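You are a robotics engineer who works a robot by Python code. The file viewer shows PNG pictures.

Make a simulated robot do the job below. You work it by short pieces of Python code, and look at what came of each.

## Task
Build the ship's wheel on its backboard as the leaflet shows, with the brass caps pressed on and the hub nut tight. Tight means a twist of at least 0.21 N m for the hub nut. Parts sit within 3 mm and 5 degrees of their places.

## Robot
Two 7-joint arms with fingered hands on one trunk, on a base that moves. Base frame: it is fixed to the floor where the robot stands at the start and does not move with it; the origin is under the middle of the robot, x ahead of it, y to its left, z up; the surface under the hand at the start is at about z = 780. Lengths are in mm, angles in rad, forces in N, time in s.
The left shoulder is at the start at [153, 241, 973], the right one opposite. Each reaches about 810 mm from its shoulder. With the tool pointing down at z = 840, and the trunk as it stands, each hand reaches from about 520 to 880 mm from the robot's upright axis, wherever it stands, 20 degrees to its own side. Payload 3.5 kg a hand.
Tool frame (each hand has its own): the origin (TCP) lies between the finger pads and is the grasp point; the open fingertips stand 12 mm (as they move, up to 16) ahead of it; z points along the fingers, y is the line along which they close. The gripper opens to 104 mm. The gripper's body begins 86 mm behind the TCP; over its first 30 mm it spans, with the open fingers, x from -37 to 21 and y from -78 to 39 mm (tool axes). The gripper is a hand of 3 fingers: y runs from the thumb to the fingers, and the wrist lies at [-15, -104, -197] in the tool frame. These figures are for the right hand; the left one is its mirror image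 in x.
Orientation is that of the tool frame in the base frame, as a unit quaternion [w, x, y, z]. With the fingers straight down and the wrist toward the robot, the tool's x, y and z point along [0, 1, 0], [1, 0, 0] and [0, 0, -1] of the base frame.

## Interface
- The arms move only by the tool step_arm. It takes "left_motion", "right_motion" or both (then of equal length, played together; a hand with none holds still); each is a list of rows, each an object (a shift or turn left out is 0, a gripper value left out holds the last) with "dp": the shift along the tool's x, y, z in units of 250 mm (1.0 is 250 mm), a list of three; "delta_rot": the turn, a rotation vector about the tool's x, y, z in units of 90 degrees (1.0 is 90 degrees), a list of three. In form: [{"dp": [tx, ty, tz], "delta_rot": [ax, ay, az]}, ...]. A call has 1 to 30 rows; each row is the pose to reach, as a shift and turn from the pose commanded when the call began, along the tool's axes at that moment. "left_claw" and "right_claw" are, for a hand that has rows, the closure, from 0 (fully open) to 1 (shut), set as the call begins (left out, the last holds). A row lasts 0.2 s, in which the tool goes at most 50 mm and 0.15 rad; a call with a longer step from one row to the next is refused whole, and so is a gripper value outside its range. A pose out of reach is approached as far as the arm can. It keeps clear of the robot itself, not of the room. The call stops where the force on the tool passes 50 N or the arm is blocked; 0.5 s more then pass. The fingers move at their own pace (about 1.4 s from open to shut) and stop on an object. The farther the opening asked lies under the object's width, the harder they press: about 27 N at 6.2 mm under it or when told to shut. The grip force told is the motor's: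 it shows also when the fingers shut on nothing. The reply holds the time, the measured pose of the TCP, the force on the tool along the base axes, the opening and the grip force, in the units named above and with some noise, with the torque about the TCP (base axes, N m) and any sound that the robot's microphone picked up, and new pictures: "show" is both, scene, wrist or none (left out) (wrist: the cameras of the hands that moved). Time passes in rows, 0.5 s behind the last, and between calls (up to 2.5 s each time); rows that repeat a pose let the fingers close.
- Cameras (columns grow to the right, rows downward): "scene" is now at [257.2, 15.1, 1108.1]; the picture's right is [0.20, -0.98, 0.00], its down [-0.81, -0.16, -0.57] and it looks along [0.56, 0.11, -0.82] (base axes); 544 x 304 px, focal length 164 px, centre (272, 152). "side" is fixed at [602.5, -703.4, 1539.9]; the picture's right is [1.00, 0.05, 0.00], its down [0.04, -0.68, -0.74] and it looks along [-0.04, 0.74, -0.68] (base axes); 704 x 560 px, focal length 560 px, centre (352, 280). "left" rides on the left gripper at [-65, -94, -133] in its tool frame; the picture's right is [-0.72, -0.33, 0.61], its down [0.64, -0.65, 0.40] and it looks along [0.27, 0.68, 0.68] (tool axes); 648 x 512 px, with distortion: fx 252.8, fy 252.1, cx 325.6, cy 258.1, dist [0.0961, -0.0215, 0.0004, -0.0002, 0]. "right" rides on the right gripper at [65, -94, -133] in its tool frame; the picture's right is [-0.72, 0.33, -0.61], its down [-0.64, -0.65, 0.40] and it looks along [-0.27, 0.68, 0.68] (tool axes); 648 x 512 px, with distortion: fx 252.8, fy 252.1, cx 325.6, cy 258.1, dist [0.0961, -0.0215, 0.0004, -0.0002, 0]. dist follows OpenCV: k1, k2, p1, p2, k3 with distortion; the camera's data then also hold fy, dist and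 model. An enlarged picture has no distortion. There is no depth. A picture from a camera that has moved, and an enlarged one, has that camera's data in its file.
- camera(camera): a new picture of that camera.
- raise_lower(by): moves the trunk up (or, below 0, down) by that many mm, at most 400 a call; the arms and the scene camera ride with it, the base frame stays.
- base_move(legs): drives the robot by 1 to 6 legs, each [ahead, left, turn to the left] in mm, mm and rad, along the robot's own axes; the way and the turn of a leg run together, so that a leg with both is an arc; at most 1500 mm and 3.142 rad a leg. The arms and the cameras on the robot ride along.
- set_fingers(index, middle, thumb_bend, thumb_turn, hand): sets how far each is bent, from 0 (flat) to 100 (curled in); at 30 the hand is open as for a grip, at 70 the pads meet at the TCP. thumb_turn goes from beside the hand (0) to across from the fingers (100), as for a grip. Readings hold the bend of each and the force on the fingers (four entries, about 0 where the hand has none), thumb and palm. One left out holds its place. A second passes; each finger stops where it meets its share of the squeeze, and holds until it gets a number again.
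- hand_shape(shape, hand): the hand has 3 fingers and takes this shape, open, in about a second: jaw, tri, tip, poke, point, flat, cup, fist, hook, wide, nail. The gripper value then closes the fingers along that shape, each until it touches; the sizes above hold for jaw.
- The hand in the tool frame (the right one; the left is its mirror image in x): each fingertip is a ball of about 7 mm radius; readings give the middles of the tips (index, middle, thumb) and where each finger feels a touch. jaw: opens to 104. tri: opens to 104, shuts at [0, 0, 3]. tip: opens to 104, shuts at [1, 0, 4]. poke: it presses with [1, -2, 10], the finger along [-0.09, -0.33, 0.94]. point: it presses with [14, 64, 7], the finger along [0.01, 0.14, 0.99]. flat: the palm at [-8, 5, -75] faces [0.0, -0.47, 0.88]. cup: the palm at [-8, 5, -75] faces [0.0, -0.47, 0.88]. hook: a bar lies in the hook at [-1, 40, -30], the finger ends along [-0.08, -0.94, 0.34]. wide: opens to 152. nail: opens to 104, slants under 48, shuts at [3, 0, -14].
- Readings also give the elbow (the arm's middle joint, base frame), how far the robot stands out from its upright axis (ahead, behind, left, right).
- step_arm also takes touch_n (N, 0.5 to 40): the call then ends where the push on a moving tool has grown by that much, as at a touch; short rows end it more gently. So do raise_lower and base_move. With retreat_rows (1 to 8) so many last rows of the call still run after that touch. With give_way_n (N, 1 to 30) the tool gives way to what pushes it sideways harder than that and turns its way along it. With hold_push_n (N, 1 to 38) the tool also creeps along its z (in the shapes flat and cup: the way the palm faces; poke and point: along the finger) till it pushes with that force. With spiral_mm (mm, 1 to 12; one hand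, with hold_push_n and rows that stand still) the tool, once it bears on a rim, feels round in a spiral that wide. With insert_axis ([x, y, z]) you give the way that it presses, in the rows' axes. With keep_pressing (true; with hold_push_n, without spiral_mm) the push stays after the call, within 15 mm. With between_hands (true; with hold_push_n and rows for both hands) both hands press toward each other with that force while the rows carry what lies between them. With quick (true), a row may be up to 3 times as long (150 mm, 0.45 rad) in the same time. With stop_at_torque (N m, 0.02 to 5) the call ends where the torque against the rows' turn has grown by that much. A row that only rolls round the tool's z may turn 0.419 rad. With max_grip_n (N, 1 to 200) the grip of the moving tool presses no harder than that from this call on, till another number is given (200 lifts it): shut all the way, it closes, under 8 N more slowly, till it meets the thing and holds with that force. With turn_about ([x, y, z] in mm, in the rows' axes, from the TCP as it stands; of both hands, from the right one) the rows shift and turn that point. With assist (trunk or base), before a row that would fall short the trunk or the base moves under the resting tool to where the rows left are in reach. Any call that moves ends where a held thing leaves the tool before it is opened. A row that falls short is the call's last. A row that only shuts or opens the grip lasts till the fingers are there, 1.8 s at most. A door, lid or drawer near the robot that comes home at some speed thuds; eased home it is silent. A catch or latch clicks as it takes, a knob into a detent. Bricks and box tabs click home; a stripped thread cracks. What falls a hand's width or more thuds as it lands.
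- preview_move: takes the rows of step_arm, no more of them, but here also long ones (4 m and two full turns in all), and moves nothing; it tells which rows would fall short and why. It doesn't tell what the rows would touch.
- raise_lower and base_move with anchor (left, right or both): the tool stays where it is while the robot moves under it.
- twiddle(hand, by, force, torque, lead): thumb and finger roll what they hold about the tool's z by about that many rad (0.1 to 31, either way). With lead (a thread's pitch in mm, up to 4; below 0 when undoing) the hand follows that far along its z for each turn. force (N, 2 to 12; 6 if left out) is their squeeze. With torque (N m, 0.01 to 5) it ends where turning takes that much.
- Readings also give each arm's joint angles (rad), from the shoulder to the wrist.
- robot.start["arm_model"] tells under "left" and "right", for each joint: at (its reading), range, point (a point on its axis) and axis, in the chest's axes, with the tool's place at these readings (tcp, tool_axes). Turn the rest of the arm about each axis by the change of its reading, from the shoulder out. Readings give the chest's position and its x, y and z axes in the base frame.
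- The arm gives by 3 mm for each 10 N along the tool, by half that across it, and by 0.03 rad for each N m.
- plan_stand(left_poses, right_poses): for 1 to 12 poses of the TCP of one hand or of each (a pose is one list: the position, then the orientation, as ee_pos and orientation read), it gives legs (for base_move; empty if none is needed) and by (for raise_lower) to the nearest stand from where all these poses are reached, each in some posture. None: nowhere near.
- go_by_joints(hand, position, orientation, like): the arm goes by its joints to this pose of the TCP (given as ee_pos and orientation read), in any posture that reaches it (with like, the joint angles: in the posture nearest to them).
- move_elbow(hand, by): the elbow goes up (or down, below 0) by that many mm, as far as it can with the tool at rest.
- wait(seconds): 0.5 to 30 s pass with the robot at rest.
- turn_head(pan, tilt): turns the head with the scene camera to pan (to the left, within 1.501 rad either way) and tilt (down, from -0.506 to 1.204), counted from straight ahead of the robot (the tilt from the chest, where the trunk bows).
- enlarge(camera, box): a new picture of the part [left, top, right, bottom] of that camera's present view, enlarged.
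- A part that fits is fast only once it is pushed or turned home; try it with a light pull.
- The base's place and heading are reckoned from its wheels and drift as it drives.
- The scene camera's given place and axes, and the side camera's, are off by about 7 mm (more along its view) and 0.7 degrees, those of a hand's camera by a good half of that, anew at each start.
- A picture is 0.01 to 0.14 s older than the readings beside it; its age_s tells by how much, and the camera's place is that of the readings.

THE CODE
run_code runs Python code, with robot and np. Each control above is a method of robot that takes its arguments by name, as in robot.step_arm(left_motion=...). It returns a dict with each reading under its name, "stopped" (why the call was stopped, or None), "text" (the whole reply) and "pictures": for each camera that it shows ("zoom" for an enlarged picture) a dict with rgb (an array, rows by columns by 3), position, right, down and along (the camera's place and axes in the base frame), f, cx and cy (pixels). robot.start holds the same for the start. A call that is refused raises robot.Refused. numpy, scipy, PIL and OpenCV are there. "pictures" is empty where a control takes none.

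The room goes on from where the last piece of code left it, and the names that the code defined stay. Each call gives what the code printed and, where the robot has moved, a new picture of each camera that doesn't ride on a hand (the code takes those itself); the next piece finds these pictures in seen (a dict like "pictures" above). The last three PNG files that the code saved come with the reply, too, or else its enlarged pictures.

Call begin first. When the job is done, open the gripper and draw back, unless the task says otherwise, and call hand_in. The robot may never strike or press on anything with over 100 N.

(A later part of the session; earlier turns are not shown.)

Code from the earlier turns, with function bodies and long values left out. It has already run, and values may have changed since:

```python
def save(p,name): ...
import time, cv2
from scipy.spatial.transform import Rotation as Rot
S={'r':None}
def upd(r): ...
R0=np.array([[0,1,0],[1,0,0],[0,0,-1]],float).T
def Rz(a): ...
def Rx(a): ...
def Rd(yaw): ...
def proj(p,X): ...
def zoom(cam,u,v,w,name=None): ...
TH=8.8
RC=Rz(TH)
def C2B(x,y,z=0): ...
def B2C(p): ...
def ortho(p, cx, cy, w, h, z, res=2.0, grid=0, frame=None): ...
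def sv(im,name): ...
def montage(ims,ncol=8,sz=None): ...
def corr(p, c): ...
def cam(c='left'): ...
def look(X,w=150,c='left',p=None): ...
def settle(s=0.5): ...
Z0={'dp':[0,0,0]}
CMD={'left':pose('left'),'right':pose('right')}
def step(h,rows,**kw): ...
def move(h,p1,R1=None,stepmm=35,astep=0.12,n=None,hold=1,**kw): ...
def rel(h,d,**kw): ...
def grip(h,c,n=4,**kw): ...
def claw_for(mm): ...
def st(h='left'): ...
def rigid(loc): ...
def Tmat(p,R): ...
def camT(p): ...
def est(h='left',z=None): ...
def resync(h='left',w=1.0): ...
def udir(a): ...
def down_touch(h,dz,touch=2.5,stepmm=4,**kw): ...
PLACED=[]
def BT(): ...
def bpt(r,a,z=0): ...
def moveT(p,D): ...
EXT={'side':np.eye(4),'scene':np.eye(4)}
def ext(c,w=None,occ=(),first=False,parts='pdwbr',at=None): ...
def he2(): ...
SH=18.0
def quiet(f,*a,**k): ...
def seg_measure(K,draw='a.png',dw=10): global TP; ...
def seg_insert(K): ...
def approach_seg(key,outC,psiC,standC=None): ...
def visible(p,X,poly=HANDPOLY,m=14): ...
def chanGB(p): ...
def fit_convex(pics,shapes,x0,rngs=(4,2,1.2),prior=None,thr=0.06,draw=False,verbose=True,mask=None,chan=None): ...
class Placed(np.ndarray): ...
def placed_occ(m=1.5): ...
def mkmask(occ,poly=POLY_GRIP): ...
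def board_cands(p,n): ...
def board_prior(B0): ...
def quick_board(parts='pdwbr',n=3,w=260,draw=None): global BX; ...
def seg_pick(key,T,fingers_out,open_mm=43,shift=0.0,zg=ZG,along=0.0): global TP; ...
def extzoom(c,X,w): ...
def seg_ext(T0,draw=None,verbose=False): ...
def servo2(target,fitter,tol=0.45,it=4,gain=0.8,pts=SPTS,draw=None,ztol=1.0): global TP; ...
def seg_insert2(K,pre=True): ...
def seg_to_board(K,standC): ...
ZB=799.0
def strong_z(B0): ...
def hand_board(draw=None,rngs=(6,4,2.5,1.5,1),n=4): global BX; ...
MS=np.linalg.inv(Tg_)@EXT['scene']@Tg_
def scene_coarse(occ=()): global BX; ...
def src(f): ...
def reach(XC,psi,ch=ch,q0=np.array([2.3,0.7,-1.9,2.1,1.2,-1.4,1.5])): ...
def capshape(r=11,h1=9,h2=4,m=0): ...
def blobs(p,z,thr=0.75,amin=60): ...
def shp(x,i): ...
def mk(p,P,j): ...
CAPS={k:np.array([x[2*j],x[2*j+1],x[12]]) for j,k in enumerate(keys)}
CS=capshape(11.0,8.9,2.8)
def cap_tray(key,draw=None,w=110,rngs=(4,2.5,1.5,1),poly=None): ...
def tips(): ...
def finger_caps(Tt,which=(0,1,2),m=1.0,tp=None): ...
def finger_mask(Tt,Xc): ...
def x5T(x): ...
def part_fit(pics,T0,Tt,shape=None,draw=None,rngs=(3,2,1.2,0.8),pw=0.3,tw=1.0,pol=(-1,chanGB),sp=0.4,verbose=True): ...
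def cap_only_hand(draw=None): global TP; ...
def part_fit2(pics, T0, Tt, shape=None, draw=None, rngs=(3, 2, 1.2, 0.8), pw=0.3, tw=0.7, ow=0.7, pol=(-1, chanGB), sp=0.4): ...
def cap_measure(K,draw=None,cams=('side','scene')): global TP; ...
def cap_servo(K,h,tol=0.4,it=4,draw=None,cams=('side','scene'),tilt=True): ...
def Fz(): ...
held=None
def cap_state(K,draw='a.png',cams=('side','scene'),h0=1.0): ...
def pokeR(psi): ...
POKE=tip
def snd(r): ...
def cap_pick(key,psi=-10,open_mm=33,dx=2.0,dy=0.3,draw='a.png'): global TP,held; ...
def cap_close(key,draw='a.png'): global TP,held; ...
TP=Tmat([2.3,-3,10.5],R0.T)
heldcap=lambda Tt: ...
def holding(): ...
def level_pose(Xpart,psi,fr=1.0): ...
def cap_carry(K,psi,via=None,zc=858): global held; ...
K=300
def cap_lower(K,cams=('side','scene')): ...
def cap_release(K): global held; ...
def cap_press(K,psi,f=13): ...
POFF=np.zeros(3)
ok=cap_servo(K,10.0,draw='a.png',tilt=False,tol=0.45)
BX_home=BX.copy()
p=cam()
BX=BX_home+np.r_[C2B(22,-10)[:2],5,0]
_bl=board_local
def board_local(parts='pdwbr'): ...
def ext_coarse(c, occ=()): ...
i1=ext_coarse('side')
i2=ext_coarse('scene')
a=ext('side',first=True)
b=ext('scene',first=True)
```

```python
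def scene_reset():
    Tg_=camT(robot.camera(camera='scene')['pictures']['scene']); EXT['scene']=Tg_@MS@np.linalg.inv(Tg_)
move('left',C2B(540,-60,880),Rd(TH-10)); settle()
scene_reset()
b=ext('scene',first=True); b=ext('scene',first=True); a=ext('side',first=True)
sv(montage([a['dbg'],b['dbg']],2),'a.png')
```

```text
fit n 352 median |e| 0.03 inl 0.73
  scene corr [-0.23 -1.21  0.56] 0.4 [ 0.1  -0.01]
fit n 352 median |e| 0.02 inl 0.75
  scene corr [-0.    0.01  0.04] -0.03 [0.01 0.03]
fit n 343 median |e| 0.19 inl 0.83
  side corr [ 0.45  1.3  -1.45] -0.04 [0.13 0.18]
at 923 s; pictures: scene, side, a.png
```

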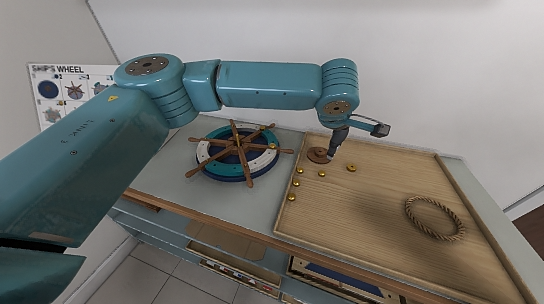

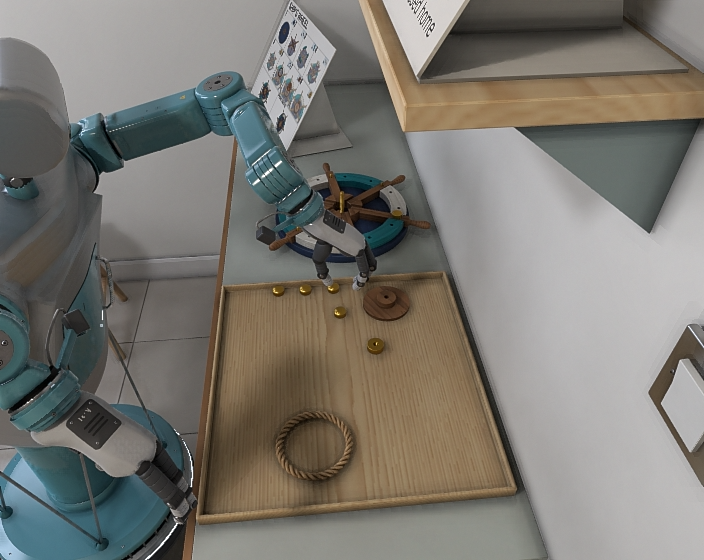

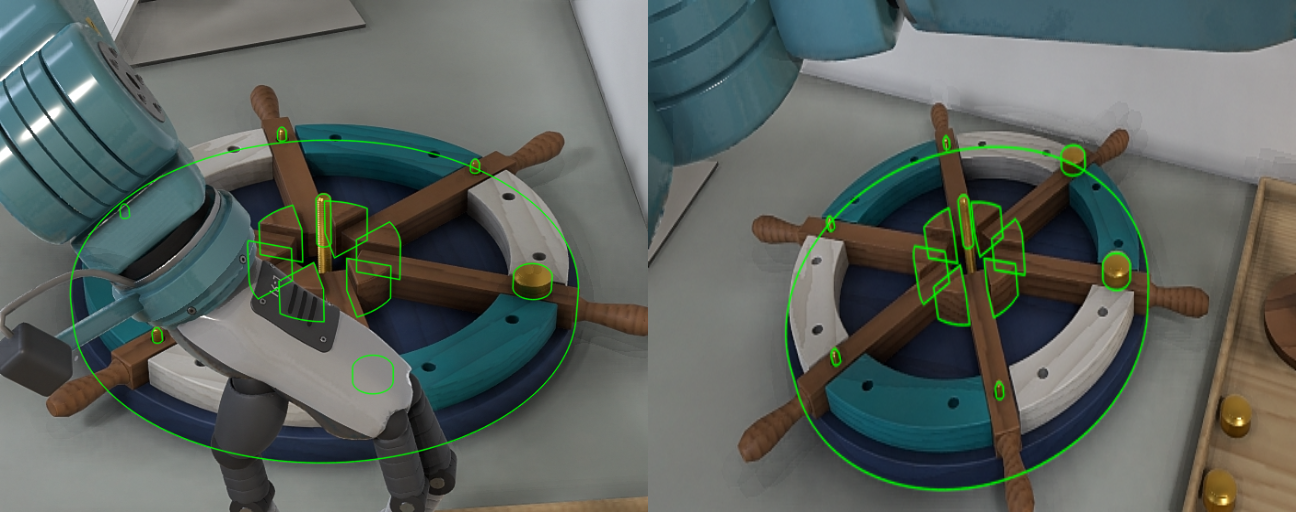

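```python
def cap_pick(key,psi=-10,open_mm=33,dx=2.0,dy=0.3,draw='a.png',tx=-0.6):
    global TP,held
    R=Rd(TH+psi)@Rx(tx); held=None
    p=CMD['left'][0]
    if p[2]<868: move('left',[p[0],p[1],872],stepmm=12,hold=0)
    G=CAPS[key]-R@np.array([dx,dy,0]); G[2]=872; move('left',G,R,hold=0)
    if S['r']['left_shape']!='jaw': upd(robot.hand_shape(shape='jaw',hand='left'))
    grip('left',claw_for(open_mm),n=6)
    G[2]=835; move('left',G,R,hold=2); settle(); cap_tray(key)
    G=CAPS[key]-R@np.array([dx,dy,0]); G[2]=813; move('left',G,R,stepmm=11,hold=2); settle(); resync('left',0.3)
    move('left',[G[0],G[1],808],R,hold=1)
    r=down_touch('left',7,touch=2,stepmm=2.4)
    if r['stopped']: print('touched early'); st(); tips(); return False
    return cap_close(key,draw)
def cap_close(key,draw='a.png'):
    global TP,held
    r=step('left',[Z0]*6,hold_push_n=4.5); st(); tips()
    if est()[0][2]>799.3: print('too high'); rel('left',[0,0,6]); return False
    r=step('left',[Z0]*8,hold_push_n=4.5,left_claw=1.0,max_grip_n=7); st(); tips()
    CMD['left']=(CMD['left'][0]-[0,0,1.4],CMD['left'][1])
    r=rel('left',[0,0,7],stepmm=2,hold=1); settle()
    if r['stopped'] or not holding(): print('lost'); st(); return False
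    r=rel('left',[0,0,9],stepmm=3,hold=1); settle(1.0); st(); tips(); resync('left',0.5)
    if r['stopped'] or not holding(): print('lost'); return False
    tp=np.array(S['r']['left_fingertips']); TP=Tmat([2.1,(tp[0,1]+tp[1,1])/4+tp[2,1]/2+0.6,10.5],R0.T); cap_only_hand(draw)
    held=heldcap; return True
K=0
if cap_pick('c',-30):
    CAPS.pop('c')
    if cap_carry(K,-5,via=[(660,150)]): cap_measure(K,'a.png')
```

```text
fit n 72 median |e| 0.08 inl 0.97
 cap c [533.72 -47.96 787.2 ] change [-0.15  0.66  0.  ]
left C [531.9  -48.75 798.4 ] yaw -30.2 z-axis [ 0. -0. -1.] F [-0.65 -0.3   5.7 ] T [0.01, 0.19, -0.02] open 32.5 grip 0.0 ff [0.0, 0.1, 0.0, 0.1, 5.5, 0.1] q [1.99, 0.382, -1.684, 1.67, 1.131, -1.03, 0.913]
  tips [[-6.8, 24.2, 3.7], [11.8, 23.9, 4.3], [-0.4, -24.8, 3.1]] touch [None, None, [-4.5, -27.9, 12.0]]
left C [532.66 -49.07 798.3 ] yaw -30.2 z-axis [ 0. -0. -1.] F [-0.03  1.12  4.4 ] T [0.05, 0.11, 0.0] open 16.3 grip 7.2 ff [4.4, 2.3, 0.0, 0.1, 11.6, 0.0] q [1.99, 0.38, -1.684, 1.672, 1.127, -1.031, 0.916]
  tips [[-6.3, 13.1, 4.3], [10.7, 13.6, 4.1], [-1.0, -17.8, 3.1]] touch [[-4.7, 8.3, 2.4], [8.8, 8.6, 2.4], [-1.0, -16.2, 7.2]]
left C [532.38 -50.24 812.1 ] yaw -30.2 z-axis [ 0. -0. -1.] F [ 0.11  0.08 -0.7 ] T [0.02, 0.0, 0.01] open 16.5 grip 5.0 ff [3.2, 2.1, 0.0, 0.1, 5.0, 0.1] q [2.009, 0.384, -1.665, 1.674, 1.154, -1.052, 0.902]
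  tips [[-6.3, 13.1, 4.3], [11.4, 12.7, 4.1], [-1.0, -17.8, 3.1]] touch [[-4.0, 8.6, 2.9], [9.4, 8.9, 3.1], [0.7, -12.8, 3.2]]
fit n 76 median |e| 0.08 inl 0.99
  part [532.39 -47.11 802.07] tilt C [-1.32  0.12] sd [0.58 0.15 0.64 0.46 0.61]
  TP [ 1.88 -1.73  9.96] [-0.58 -0.91]
left C [652.32 330.39 842.2 ] yaw -5.0 z-axis [-0.01 -0.01 -1.  ] F [-0.52 -0.12  0.3 ] T [0.04, 0.02, 0.02] open 14.8 grip 4.6 ff [3.2, 2.0, 0.2, 0.1, 5.0, 0.0] q [1.981, 0.826, -1.564, 1.058, 1.494, -1.014, 0.166]
  tips [[-6.3, 13.1, 4.3], [11.4, 12.7, 4.1], [1.3, -18.5, 3.3]] touch [[-3.9, 8.9, 2.4], [9.5, 9.3, 3.2], [1.7, -11.6, 4.1]]
elbow [ 277.81  390.5  1019.8 ]
  cap off pin [ 0.45  1.39 13.8 ] tilt [-3.62  0.76] sd [0.13 0.18 0.12] hoff [-0.72 -0.83  1.79]
at 946 s; pictures: scene, side, a.png
```

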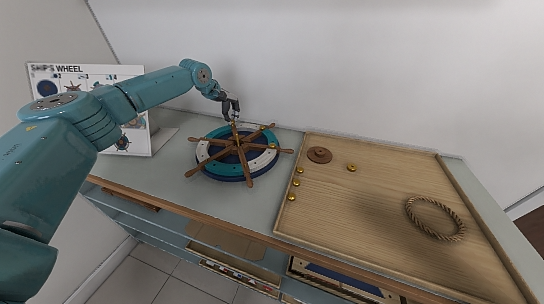

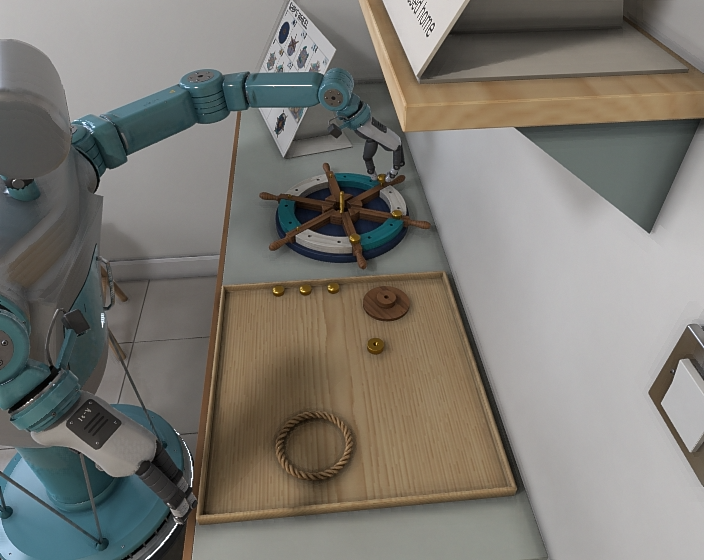

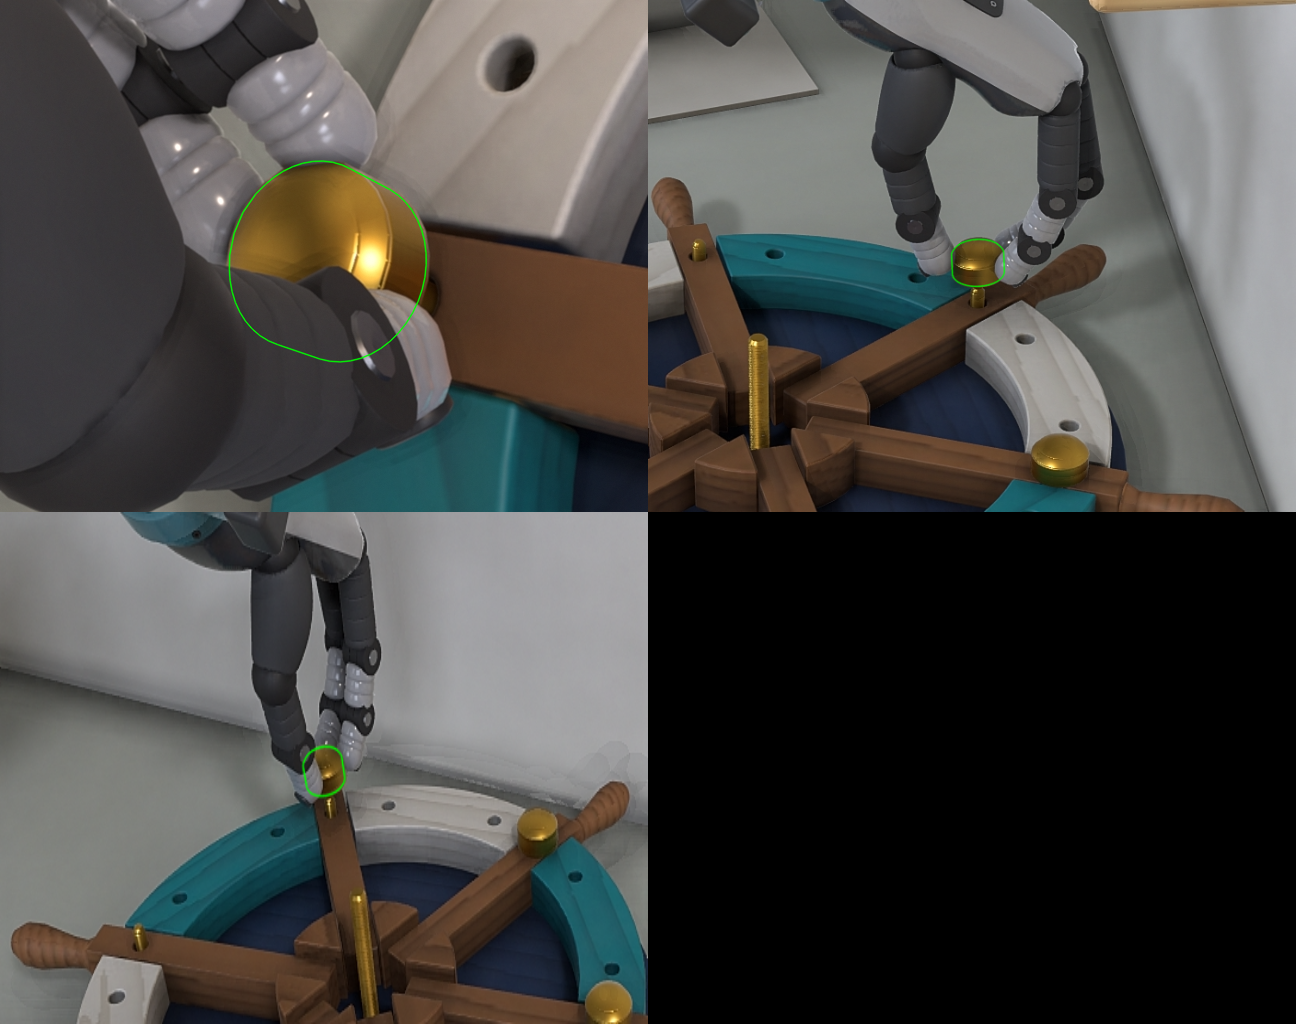

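```python
ok=cap_servo(K,10.0,draw='a.png',tilt=False,tol=0.45); print(ok)
if ok:
    e=cap_lower(K)
    if e[2]<5.5 and np.hypot(*e[:2])<1.5:
        Trel=Tmat(*est())@TP; C_rel=(CMD['left'][0].copy(),CMD['left'][1].copy()); TPrel=TP.copy()
        T,e=cap_release(K)
        grip('left',1.0,n=6,max_grip_n=14); settle(); tips()
        tp=np.array(S['r']['left_fingertips']); print(tp.mean(0))
        X=T[:3,3]+[0,0,25]
        sv(montage([cv2.resize(z['rgb'],(648,512)) for z in (extzoom('side',X,90),extzoom('scene',X,70))],2),'b.png')
```

```text
cap off pin [ 0.24  1.21 13.92] tilt [-3.87  1.05] sd [0.13 0.21 0.14] hoff [-0.2  -0.69  1.43]
  cap off pin [-0.24  0.3   9.99] tilt [-4.52  1.19] sd [0.14 0.23 0.15] hoff [-0.42 -0.57  1.33]
True
  cap off pin [-0.28  0.26  8.79] tilt [-4.86  1.67] sd [0.12 0.21 0.14] hoff [ 0.01 -0.68  1.98]
   F [ 0.33  0.55 -0.3 ] [3.2, 2.1, 0.2, 0.0, 4.9, 0.1]
  cap off pin [-0.37  0.21  7.22] tilt [-4.74  1.58] sd [0.13 0.2  0.14] hoff [-0.39 -1.11  1.04]
   F [-0.19  0.01 -0.92] [3.2, 2.2, 0.0, 0.1, 4.8, 0.1]
  cap off pin [-0.24  0.48  5.81] tilt [-5.21  2.01] sd [0.12 0.21 0.14] hoff [-0.31 -0.72  1.15]
   F [-0.03 -0.09 -0.49] [3.1, 2.1, 0.1, 0.1, 5.0, 0.0]
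  cap off pin [-0.16  0.55  4.26] tilt [-5.5   1.68] sd [0.13 0.24 0.16] hoff [-0.34 -1.08  1.41]
   F [ 0.17  0.08 -0.43] [3.2, 2.1, 0.0, 0.0, 4.8, 0.0]
  cap off pin [0.18 0.7  2.44] tilt [-5.97  1.33] sd [0.12 0.24 0.15] hoff [-0.42 -0.37  1.53]
   F [ 0.16  0.26 -0.24] [3.2, 2.2, 0.0, 0.0, 4.7, 0.0]
  cap 0 off seat [-0.52  0.23 -0.65] tilt [ 0.95 -0.59] sd [0.11 0.17 0.1  0.2  0.24] hoff [-0.5  -0.48  2.35]
  tips [[-6.7, 2.6, 3.7], [10.4, 1.7, 2.9], [1.2, -3.6, 1.7]] touch None
[1.63 0.23 2.77]
at 961 s; pictures: scene, side, a.png, b.png
```

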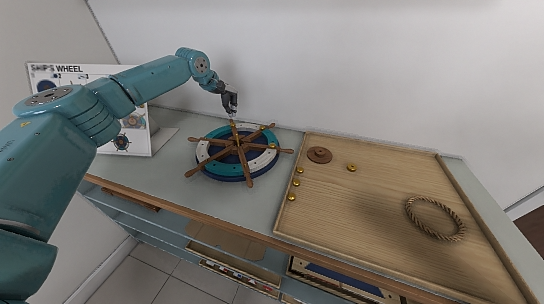

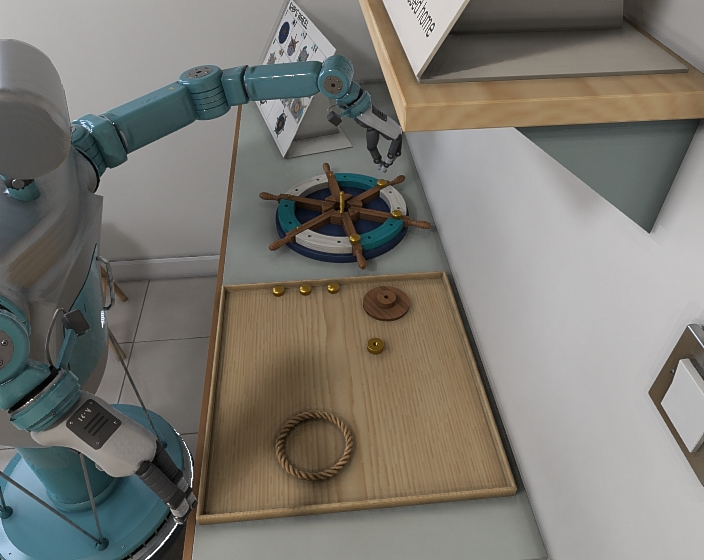

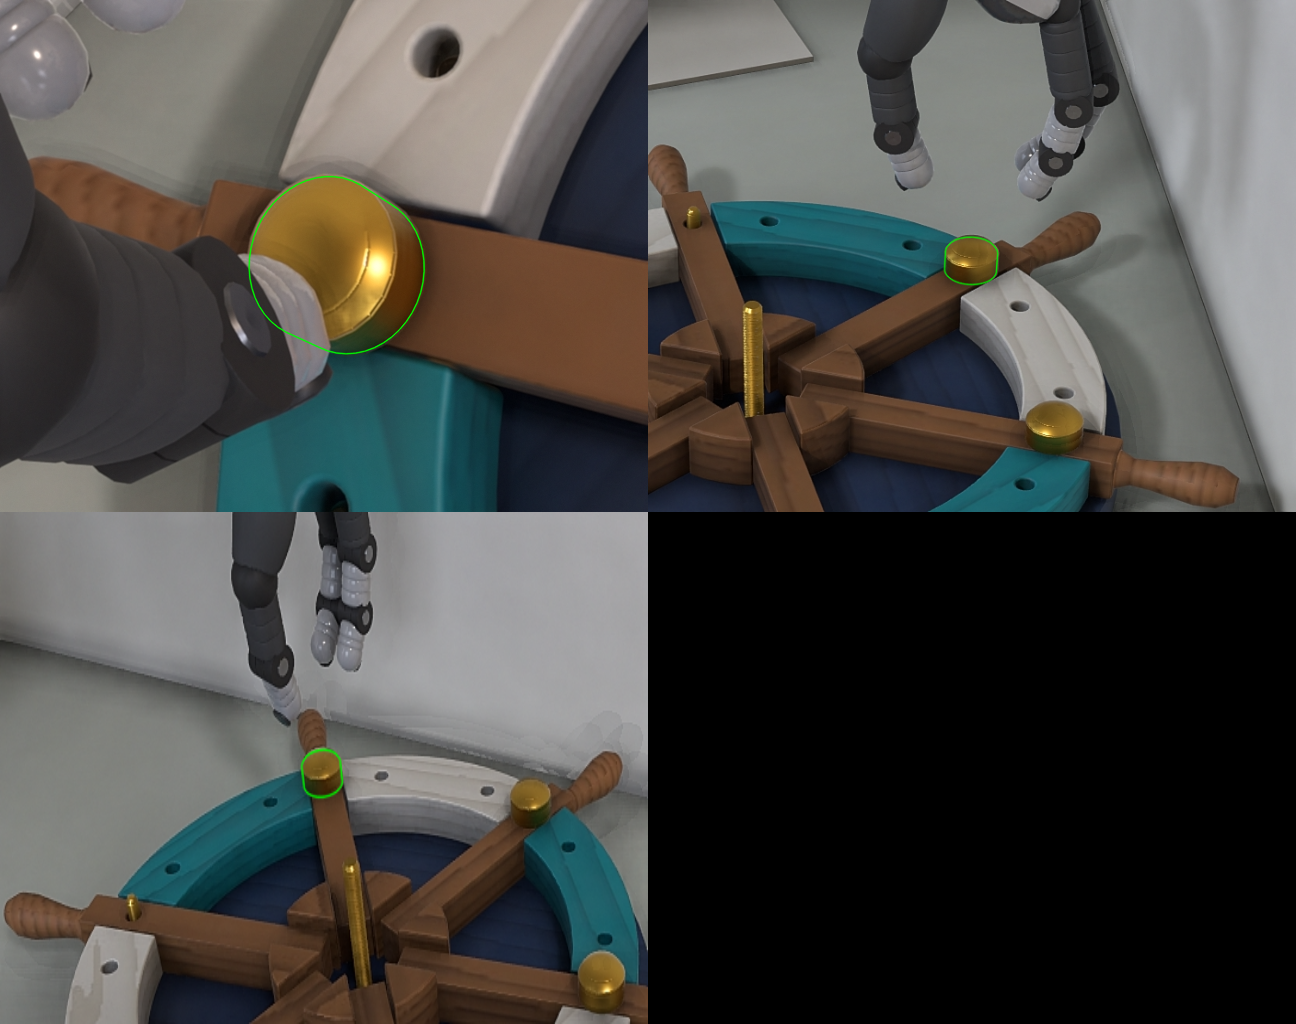

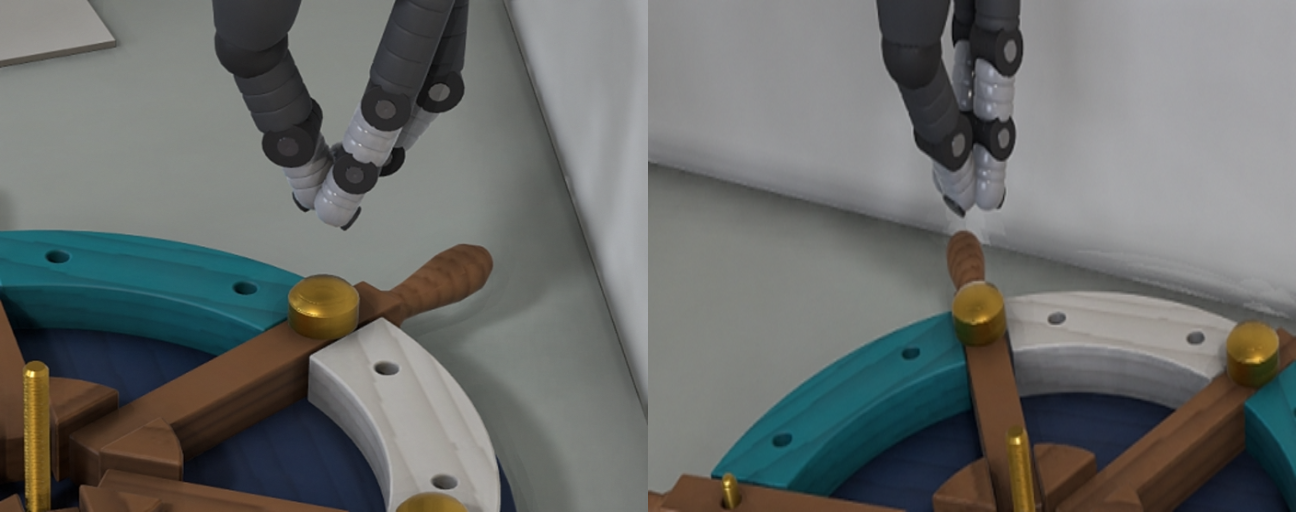

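```python
def cap_press3(Xcap,fmax=15):
    R=CMD['left'][1]; ax=np.cross(R[:,2],[0,0,-1.]); R=Rot.from_rotvec(ax).as_matrix()@R
    G=Xcap-R@np.array([1.6,0.0,0]); G[2]=BX[3]+SH+11.7+10.5+8
    move('left',G,R,stepmm=10,hold=2); settle(); 
    p,Rr=est(); d=Xcap-(p+Rr@np.array([1.6,0.0,0])); d[2]=0; print(' xy err',B2C(d))
    if np.linalg.norm(d)>1.0: move('left',CMD['left'][0]+d*0.7,hold=2)
    r=down_touch('left',13,touch=2,stepmm=1.5); snap='snap' in r['text']; st(); tips()
    if not r['stopped']: print('no touch'); return False
    for i in range(14):
        r=rel('left',[0,0,-0.8],hold=3) if False else robot.step_arm(left_motion=[{'dp':[0,0,0.9/250]}]*3); upd(r)
        F=B2C(r['left_mean force']); snap|='snap' in r['text']; print('  F',F,'snap' in r['text'],r['left_finger forces'])
        if np.hypot(*F[:2])>3.5+0.2*F[2] or F[2]>fmax or (snap and F[2]>11): break
    tips()
    upd(robot.step_arm(left_motion=[{'dp':[0,0,-d/250]} for d in (4,8,12,18,24,30,30)])); settle(); resync('left')
    print('snap',snap); return snap
if cap_press3(Trel[:3,3]): PLACED.append(('cap',K))
a=ext('side'); b=ext('scene'); sv(montage([a['dbg'],b['dbg']],2),'a.png')
```

```text
xy err [1.59 0.09 0.  ]
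STOPPED: stopped in row 8 (left hand): the force on the tool changed by as much as was asked; the commanded pose now lies on the row's line, as far along as the tool got
left C [652.35 329.88 839.3 ] yaw -5.0 z-axis [-0. -0. -1.] F [-0.76  0.32  0.8 ] T [-0.02, -0.01, -0.01] open 0.2 grip 13.8 ff [0.0, 0.0, 0.0, 0.0, 0.0, 0.1] q [1.958, 0.834, -1.531, 1.072, 1.463, -1.016, 0.173]
  tips [[-6.7, 2.6, 3.7], [9.6, 1.3, 2.4], [1.2, -3.6, 1.7]] touch None
  F [-0.04  0.33  1.6 ] False [0.1, 0.0, 0.0, 0.0, 0.1, 0.1]
  F [0.34 0.75 3.59] False [0.0, 0.1, 0.0, 0.0, 0.1, 0.0]
  F [0.25 0.55 4.95] False [0.0, 0.1, 0.1, 0.0, 0.1, 0.0]
  F [-0.08  0.83  6.61] False [0.0, 0.0, 0.0, 0.0, 0.0, 0.1]
  F [-0.11  1.18  6.64] False [0.1, 0.0, 0.0, 0.1, 0.0, 0.1]
  F [-0.41  0.97  7.89] False [0.0, 0.0, 0.0, 0.1, 0.1, 0.1]
  F [0.31 0.1  8.93] True [0.0, 0.1, 0.0, 0.0, 0.1, 0.0]
  F [ 0.02  0.66 10.66] False [0.0, 0.0, 0.0, 0.0, 0.1, 0.0]
  F [ 0.08  0.25 11.82] False [0.0, 0.1, 0.0, 0.0, 0.0, 0.0]
  tips [[-6.7, 2.6, 3.7], [9.6, 1.3, 2.4], [1.2, -3.6, 1.7]] touch None
snap True
fit n 518 median |e| 0.20 inl 0.84
  side corr [ 0.03 -0.23  0.38] -0.02 [-0.1  -0.04]
fit n 375 median |e| 0.42 inl 0.70
  scene corr [0.03 0.06 0.12] 0.03 [-0.07  0.04]
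at 974 s; pictures: scene, side, a.png
```

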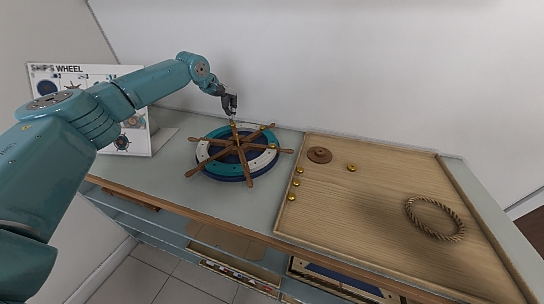

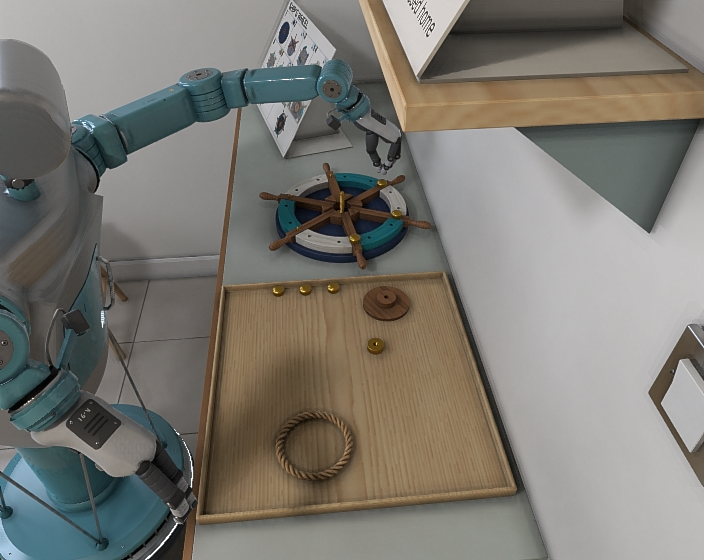

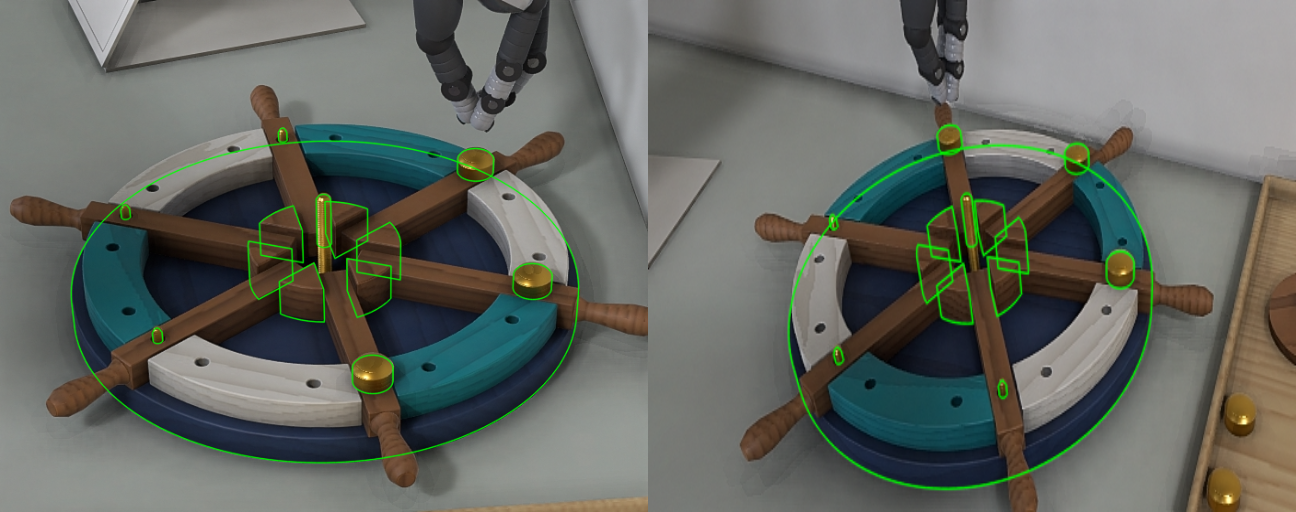

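```python
p=CMD['left'][0]; move('left',[p[0],p[1],885]); move('left',C2B(600,150,885),Rd(TH-10),hold=0); move('left',C2B(520,70,870),Rd(TH-10)); grip('left',claw_for(33),n=6); settle()
p=cam(); z=look(C2B(460,25,795),260,p=p); print(B2C(z['position']))
o1=ortho(z,470,22,70,170,787.2,res=5,grid=10); o2=ortho(z,470,22,70,170,801,res=5,grid=10)
sv(np.hstack([o1,o2]),'a.png')
```

```text
[ 412.21   31.81 1002.22]
at 980 s; pictures: scene, side, a.png
```

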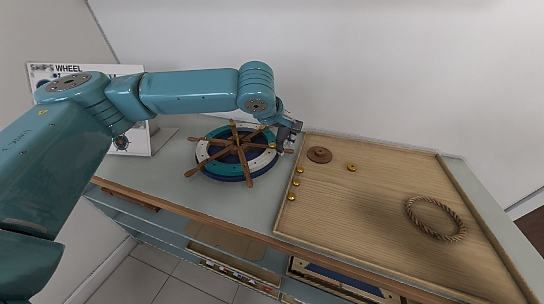

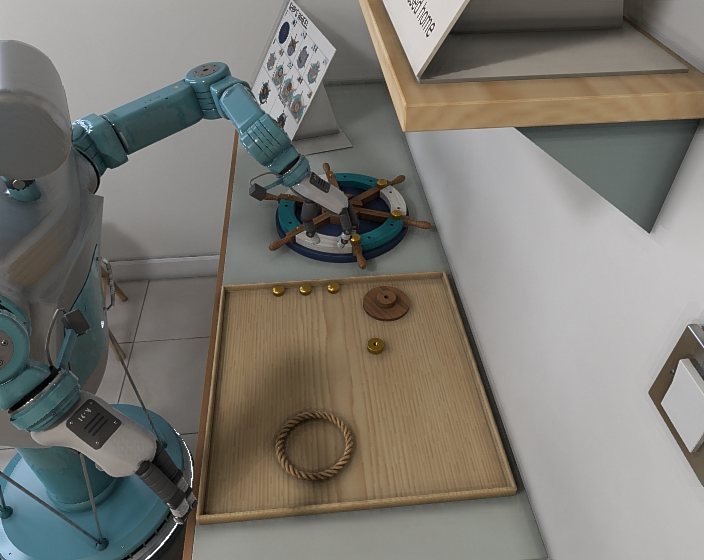

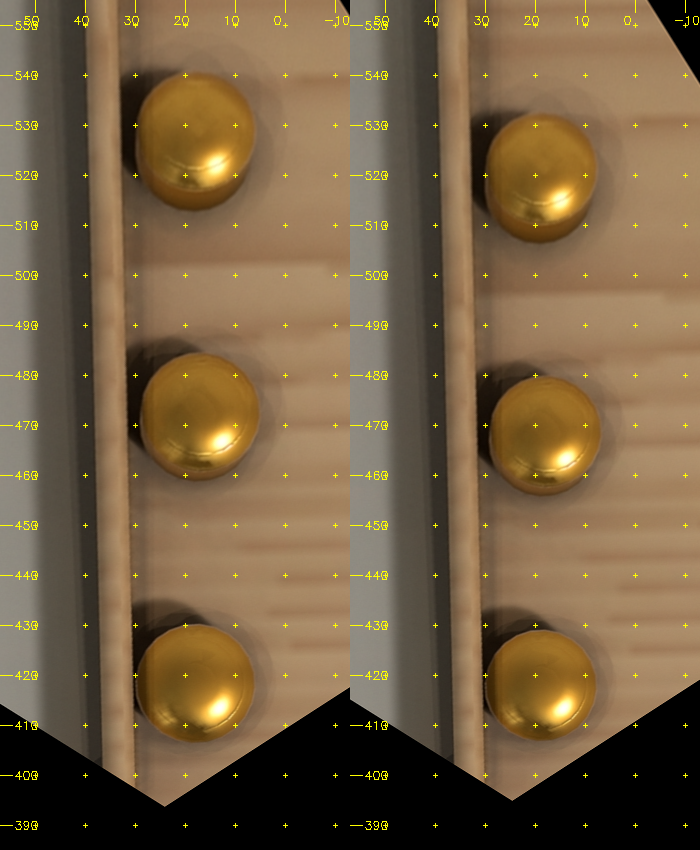

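```python
def cap_pick(key,psi=-12,open_mm=31,dx=3.8,dy=0.0,draw='a.png',tx=-0.5):
    global TP,held
    R=Rd(TH+psi)@Rx(tx); held=None
    p=CMD['left'][0]
    if p[2]<868: move('left',[p[0],p[1],872],stepmm=12,hold=0)
    G=CAPS[key]-R@np.array([dx,dy,0]); G[2]=872; move('left',G,R,hold=0)
    if abs(S['r']['left_opening']-open_mm)>1.5: grip('left',claw_for(open_mm+8),n=6); grip('left',claw_for(open_mm),n=4)
    G[2]=835; move('left',G,R,hold=2); settle(); cap_tray(key)
    G=CAPS[key]-R@np.array([dx,dy,0]); G[2]=818; move('left',G,R,stepmm=9,hold=2); settle()
    for i in range(2):
        z=look(CAPS[key],110); d=G-z['tool'][:3,3]; d[2]=0; print(' xy err',B2C(d))
        if np.linalg.norm(d)<0.9: break
        move('left',CMD['left'][0]+0.7*d,hold=1); settle()
    r=down_touch('left',CMD['left'][0][2]-801.5,touch=1.8,stepmm=2.4)
    if r['stopped'] and est()[0][2]>801: print('touched early'); st(); tips(); save(extzoom('side',CAPS[key],80),'b.png'); return False
    return cap_close(key,draw)
K=60
if cap_pick('f'):
    CAPS.pop('f')
    if cap_carry(K,0,via=[(470,150),(455,300)],zc=862): cap_measure(K,'a.png')
```

```text
fit n 69 median |e| 0.08 inl 0.97
 cap f [523.93  18.44 787.2 ] change [-0.45  0.5   0.  ]
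 xy err [-0.2   0.03  0.  ]
left C [524.08  15.1  798.6 ] yaw -12.2 z-axis [ 0.01  0.   -1.  ] F [-0.09 -0.59  3.8 ] T [0.03, 0.07, 0.02] open 29.6 grip 0.0 ff [0.1, 0.5, 0.0, 0.0, 3.6, 0.0] q [1.97, 0.522, -1.667, 1.852, 0.986, -1.232, 1.239]
  tips [[-6.5, 23.6, 5.1], [10.6, 23.8, 4.1], [-0.7, -23.0, 3.2]] touch [None, [7.2, 21.6, 12.9], [-3.1, -26.2, 12.2]]
left C [524.    15.22 798.7 ] yaw -12.2 z-axis [ 0.01  0.   -1.  ] F [-0.27  0.24  4.  ] T [-0.02, 0.08, 0.03] open 11.9 grip 6.8 ff [4.9, 5.3, 0.0, 0.0, 12.2, 0.0] q [1.969, 0.522, -1.665, 1.852, 0.984, -1.234, 1.239]
  tips [[-5.8, 12.1, 3.9], [11.3, 12.6, 4.7], [-0.4, -17.5, 2.6]] touch [[-2.9, 8.0, 3.0], [8.0, 9.3, 4.3], [-0.9, -14.9, 5.0]]
left C [523.22  15.44 811.1 ] yaw -12.2 z-axis [ 0.01  0.   -1.  ] F [ 0.62  0.71 -0.5 ] T [-0.01, 0.01, -0.02] open 12.5 grip 7.2 ff [4.4, 5.3, 0.1, 0.1, 8.4, 0.0] q [1.99, 0.524, -1.646, 1.854, 1.012, -1.253, 1.223]
  tips [[-5.8, 12.1, 3.9], [11.1, 12.8, 3.8], [-0.4, -17.5, 2.6]] touch [[-2.5, 7.7, 2.8], [8.4, 9.1, 3.3], [0.4, -11.8, 3.2]]
fit n 73 median |e| 0.10 inl 0.95
  part [522.45  18.79 801.14] tilt C [-3.11  1.47] sd [0.44 0.3  0.49 0.83 0.75]
  TP [ 3.06 -1.97 10.34] [ 0.98 -2.88]
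left C [538.1  373.68 841.6 ] yaw 0.2 z-axis [-0.02  0.01 -1.  ] F [ 0.01 -0.61 -0.7 ] T [0.0, -0.02, 0.01] open 11.0 grip 7.0 ff [5.0, 5.2, 0.1, 0.0, 7.6, 0.1] q [2.058, 1.258, -1.623, 1.649, 1.363, -1.084, 0.443]
  tips [[-5.0, 10.3, 3.8], [11.1, 12.8, 3.8], [-0.4, -17.3, 3.8]] touch [[-2.2, 8.0, 2.9], [9.2, 9.1, 3.3], [-0.6, -12.4, 2.6]]
elbow [ 170.83  462.91 1014.9 ]
  cap off pin [-0.18  1.1  14.03] tilt [-2.58  2.7 ] sd [0.19 0.33 0.21] hoff [-0.12  0.1   0.07]
at 1005 s; pictures: scene, side, a.png
```

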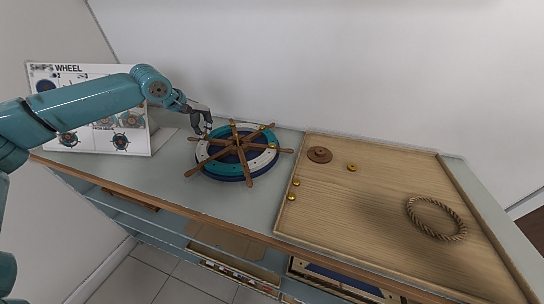

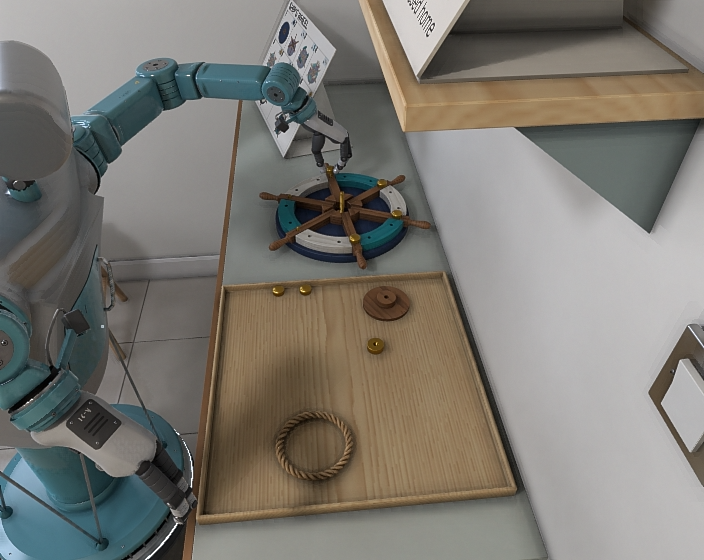

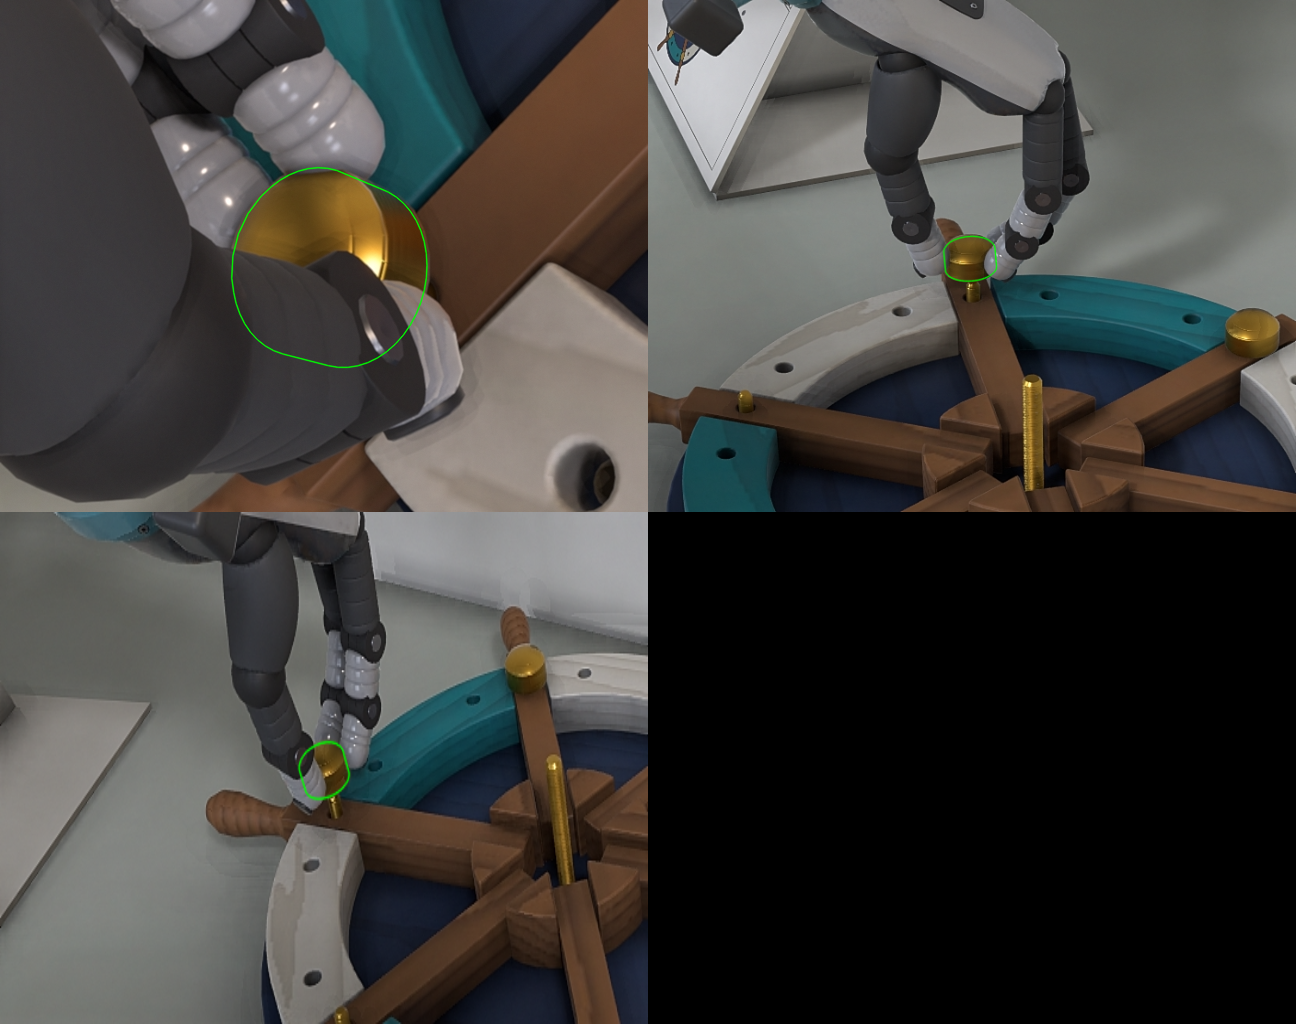

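```python
def cap_finish(K):
    ok=cap_servo(K,10.0,draw='a.png',tilt=False,tol=0.45); print(ok)
    if not ok: return False
    e=cap_lower(K)
    if not(e[2]<5.5 and np.hypot(*e[:2])<1.5): return False
    Trel=Tmat(*est())@TP
    T,e=cap_release(K)
    if not(e[2]<2 and np.hypot(*e[:2])<1.5): return False
    grip('left',1.0,n=6,max_grip_n=14); settle()
    if not cap_press3(Trel[:3,3]): return False
    PLACED.append(('cap',K)); a=ext('side'); b=ext('scene'); sv(montage([a['dbg'],b['dbg']],2),'a.png'); return True
print(cap_finish(K))
```

```text
cap off pin [-0.08  1.17 13.98] tilt [-2.38  2.62] sd [0.14 0.28 0.17] hoff [ 0.01 -0.01  0.01]
  cap off pin [ 0.32  0.52 10.79] tilt [-2.49  3.02] sd [0.15 0.31 0.19] hoff [-0.21  0.27  0.16]
  cap off pin [-0.9  -0.49  9.91] tilt [-2.07  4.02] sd [0.17 0.29 0.19] hoff [0.06 0.08 0.29]
  cap off pin [ 0.19  0.02 10.76] tilt [-1.78  3.73] sd [0.17 0.29 0.19] hoff [ 0.2  -0.05  0.47]
True
  cap off pin [ 0.66 -1.27  9.1 ] tilt [-2.12  3.85] sd [0.17 0.32 0.2 ] hoff [-0.09  0.12  0.83]
   F [-0.28 -0.21 -0.67] [5.6, 4.9, 0.0, 0.0, 8.0, 0.0]
  cap off pin [ 0.18 -0.27  7.11] tilt [-2.11  5.99] sd [0.16 0.31 0.2 ] hoff [0.   0.12 0.61]
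   F [-0.11 -0.02 -0.07] [5.2, 4.4, 0.0, 0.0, 7.7, 0.0]
  cap off pin [0.12 0.12 6.38] tilt [-2.11  3.69] sd [0.18 0.36 0.23] hoff [-0.13 -0.58  0.  ]
   F [ 0.12  0.13 -0.04] [4.2, 4.8, 0.0, 0.0, 7.6, 0.1]
  cap off pin [0.29 0.4  5.76] tilt [-2.68  1.28] sd [0.15 0.28 0.18] hoff [-0.14  0.15  0.68]
   F [0.65 0.32 0.94] [4.3, 5.3, 0.0, 0.0, 7.6, 0.0]
  cap off pin [0.37 0.51 3.21] tilt [-2.08  2.03] sd [0.15 0.27 0.18] hoff [0.25 0.01 0.2 ]
   F [ 0.68  1.38 -0.23] [5.0, 4.9, 0.0, 0.0, 7.2, 0.0]
  cap 60 off seat [-0.03 -0.35  0.07] tilt [ 0.04 -0.23] sd [0.08 0.2  0.13 0.16 0.24] hoff [-0.98  0.    2.06]
 xy err [1.64 0.36 0.  ]
STOPPED: stopped in row 7 (left hand): the force on the tool changed by as much as was asked; the commanded pose now lies on the row's line, as far along as the tool got
left C [536.11 375.2  840.3 ] yaw 0.1 z-axis [ 0. -0. -1.] F [0.33 0.15 0.5 ] T [-0.02, 0.01, -0.02] open 0.0 grip 14.3 ff [0.1, 0.1, 0.0, 0.0, 0.0, 0.1] q [2.018, 1.283, -1.585, 1.67, 1.347, -1.058, 0.447]
  tips [[-5.2, 3.3, 4.5], [11.0, 3.1, 2.8], [3.0, -4.3, 1.3]] touch None
  F [0.34 0.08 1.79] False [0.0, 0.0, 0.1, 0.1, 0.1, 0.1]
  F [ 0.36 -0.74  3.58] False [0.0, 0.0, 0.1, 0.1, 0.1, 0.0]
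  F [0.67 0.12 5.19] False [0.0, 0.0, 0.1, 0.0, 0.1, 0.1]
  F [0.42 0.39 5.46] False [0.1, 0.0, 0.0, 0.1, 0.0, 0.0]
  F [0.41 1.45 7.4 ] False [0.0, 0.0, 0.0, 0.0, 0.0, 0.0]
  F [1.5  1.84 8.36] False [0.0, 0.1, 0.0, 0.0, 0.0, 0.0]
  F [-0.51  1.58 10.11] True [0.0, 0.0, 0.0, 0.0, 0.0, 0.0]
  F [ 0.3   1.85 11.35] False [17.6, 0.0, 0.0, 0.0, 0.0, 0.1]
  tips [[-5.7, 2.1, 3.2], [11.0, 3.1, 2.8], [0.5, -2.9, 2.6]] touch [[-2.9, 2.9, 6.9], None, None]
snap True
fit n 562 median |e| 0.18 inl 0.86
  side corr [-0.02 -0.06  0.04] 0.03 [ 0.01 -0.01]
fit n 396 median |e| 0.41 inl 0.75
  scene corr [ 0.04  0.08 -0.11] 0.06 [-0. -0.]
True
at 1033 s; pictures: scene, side, a.png
```

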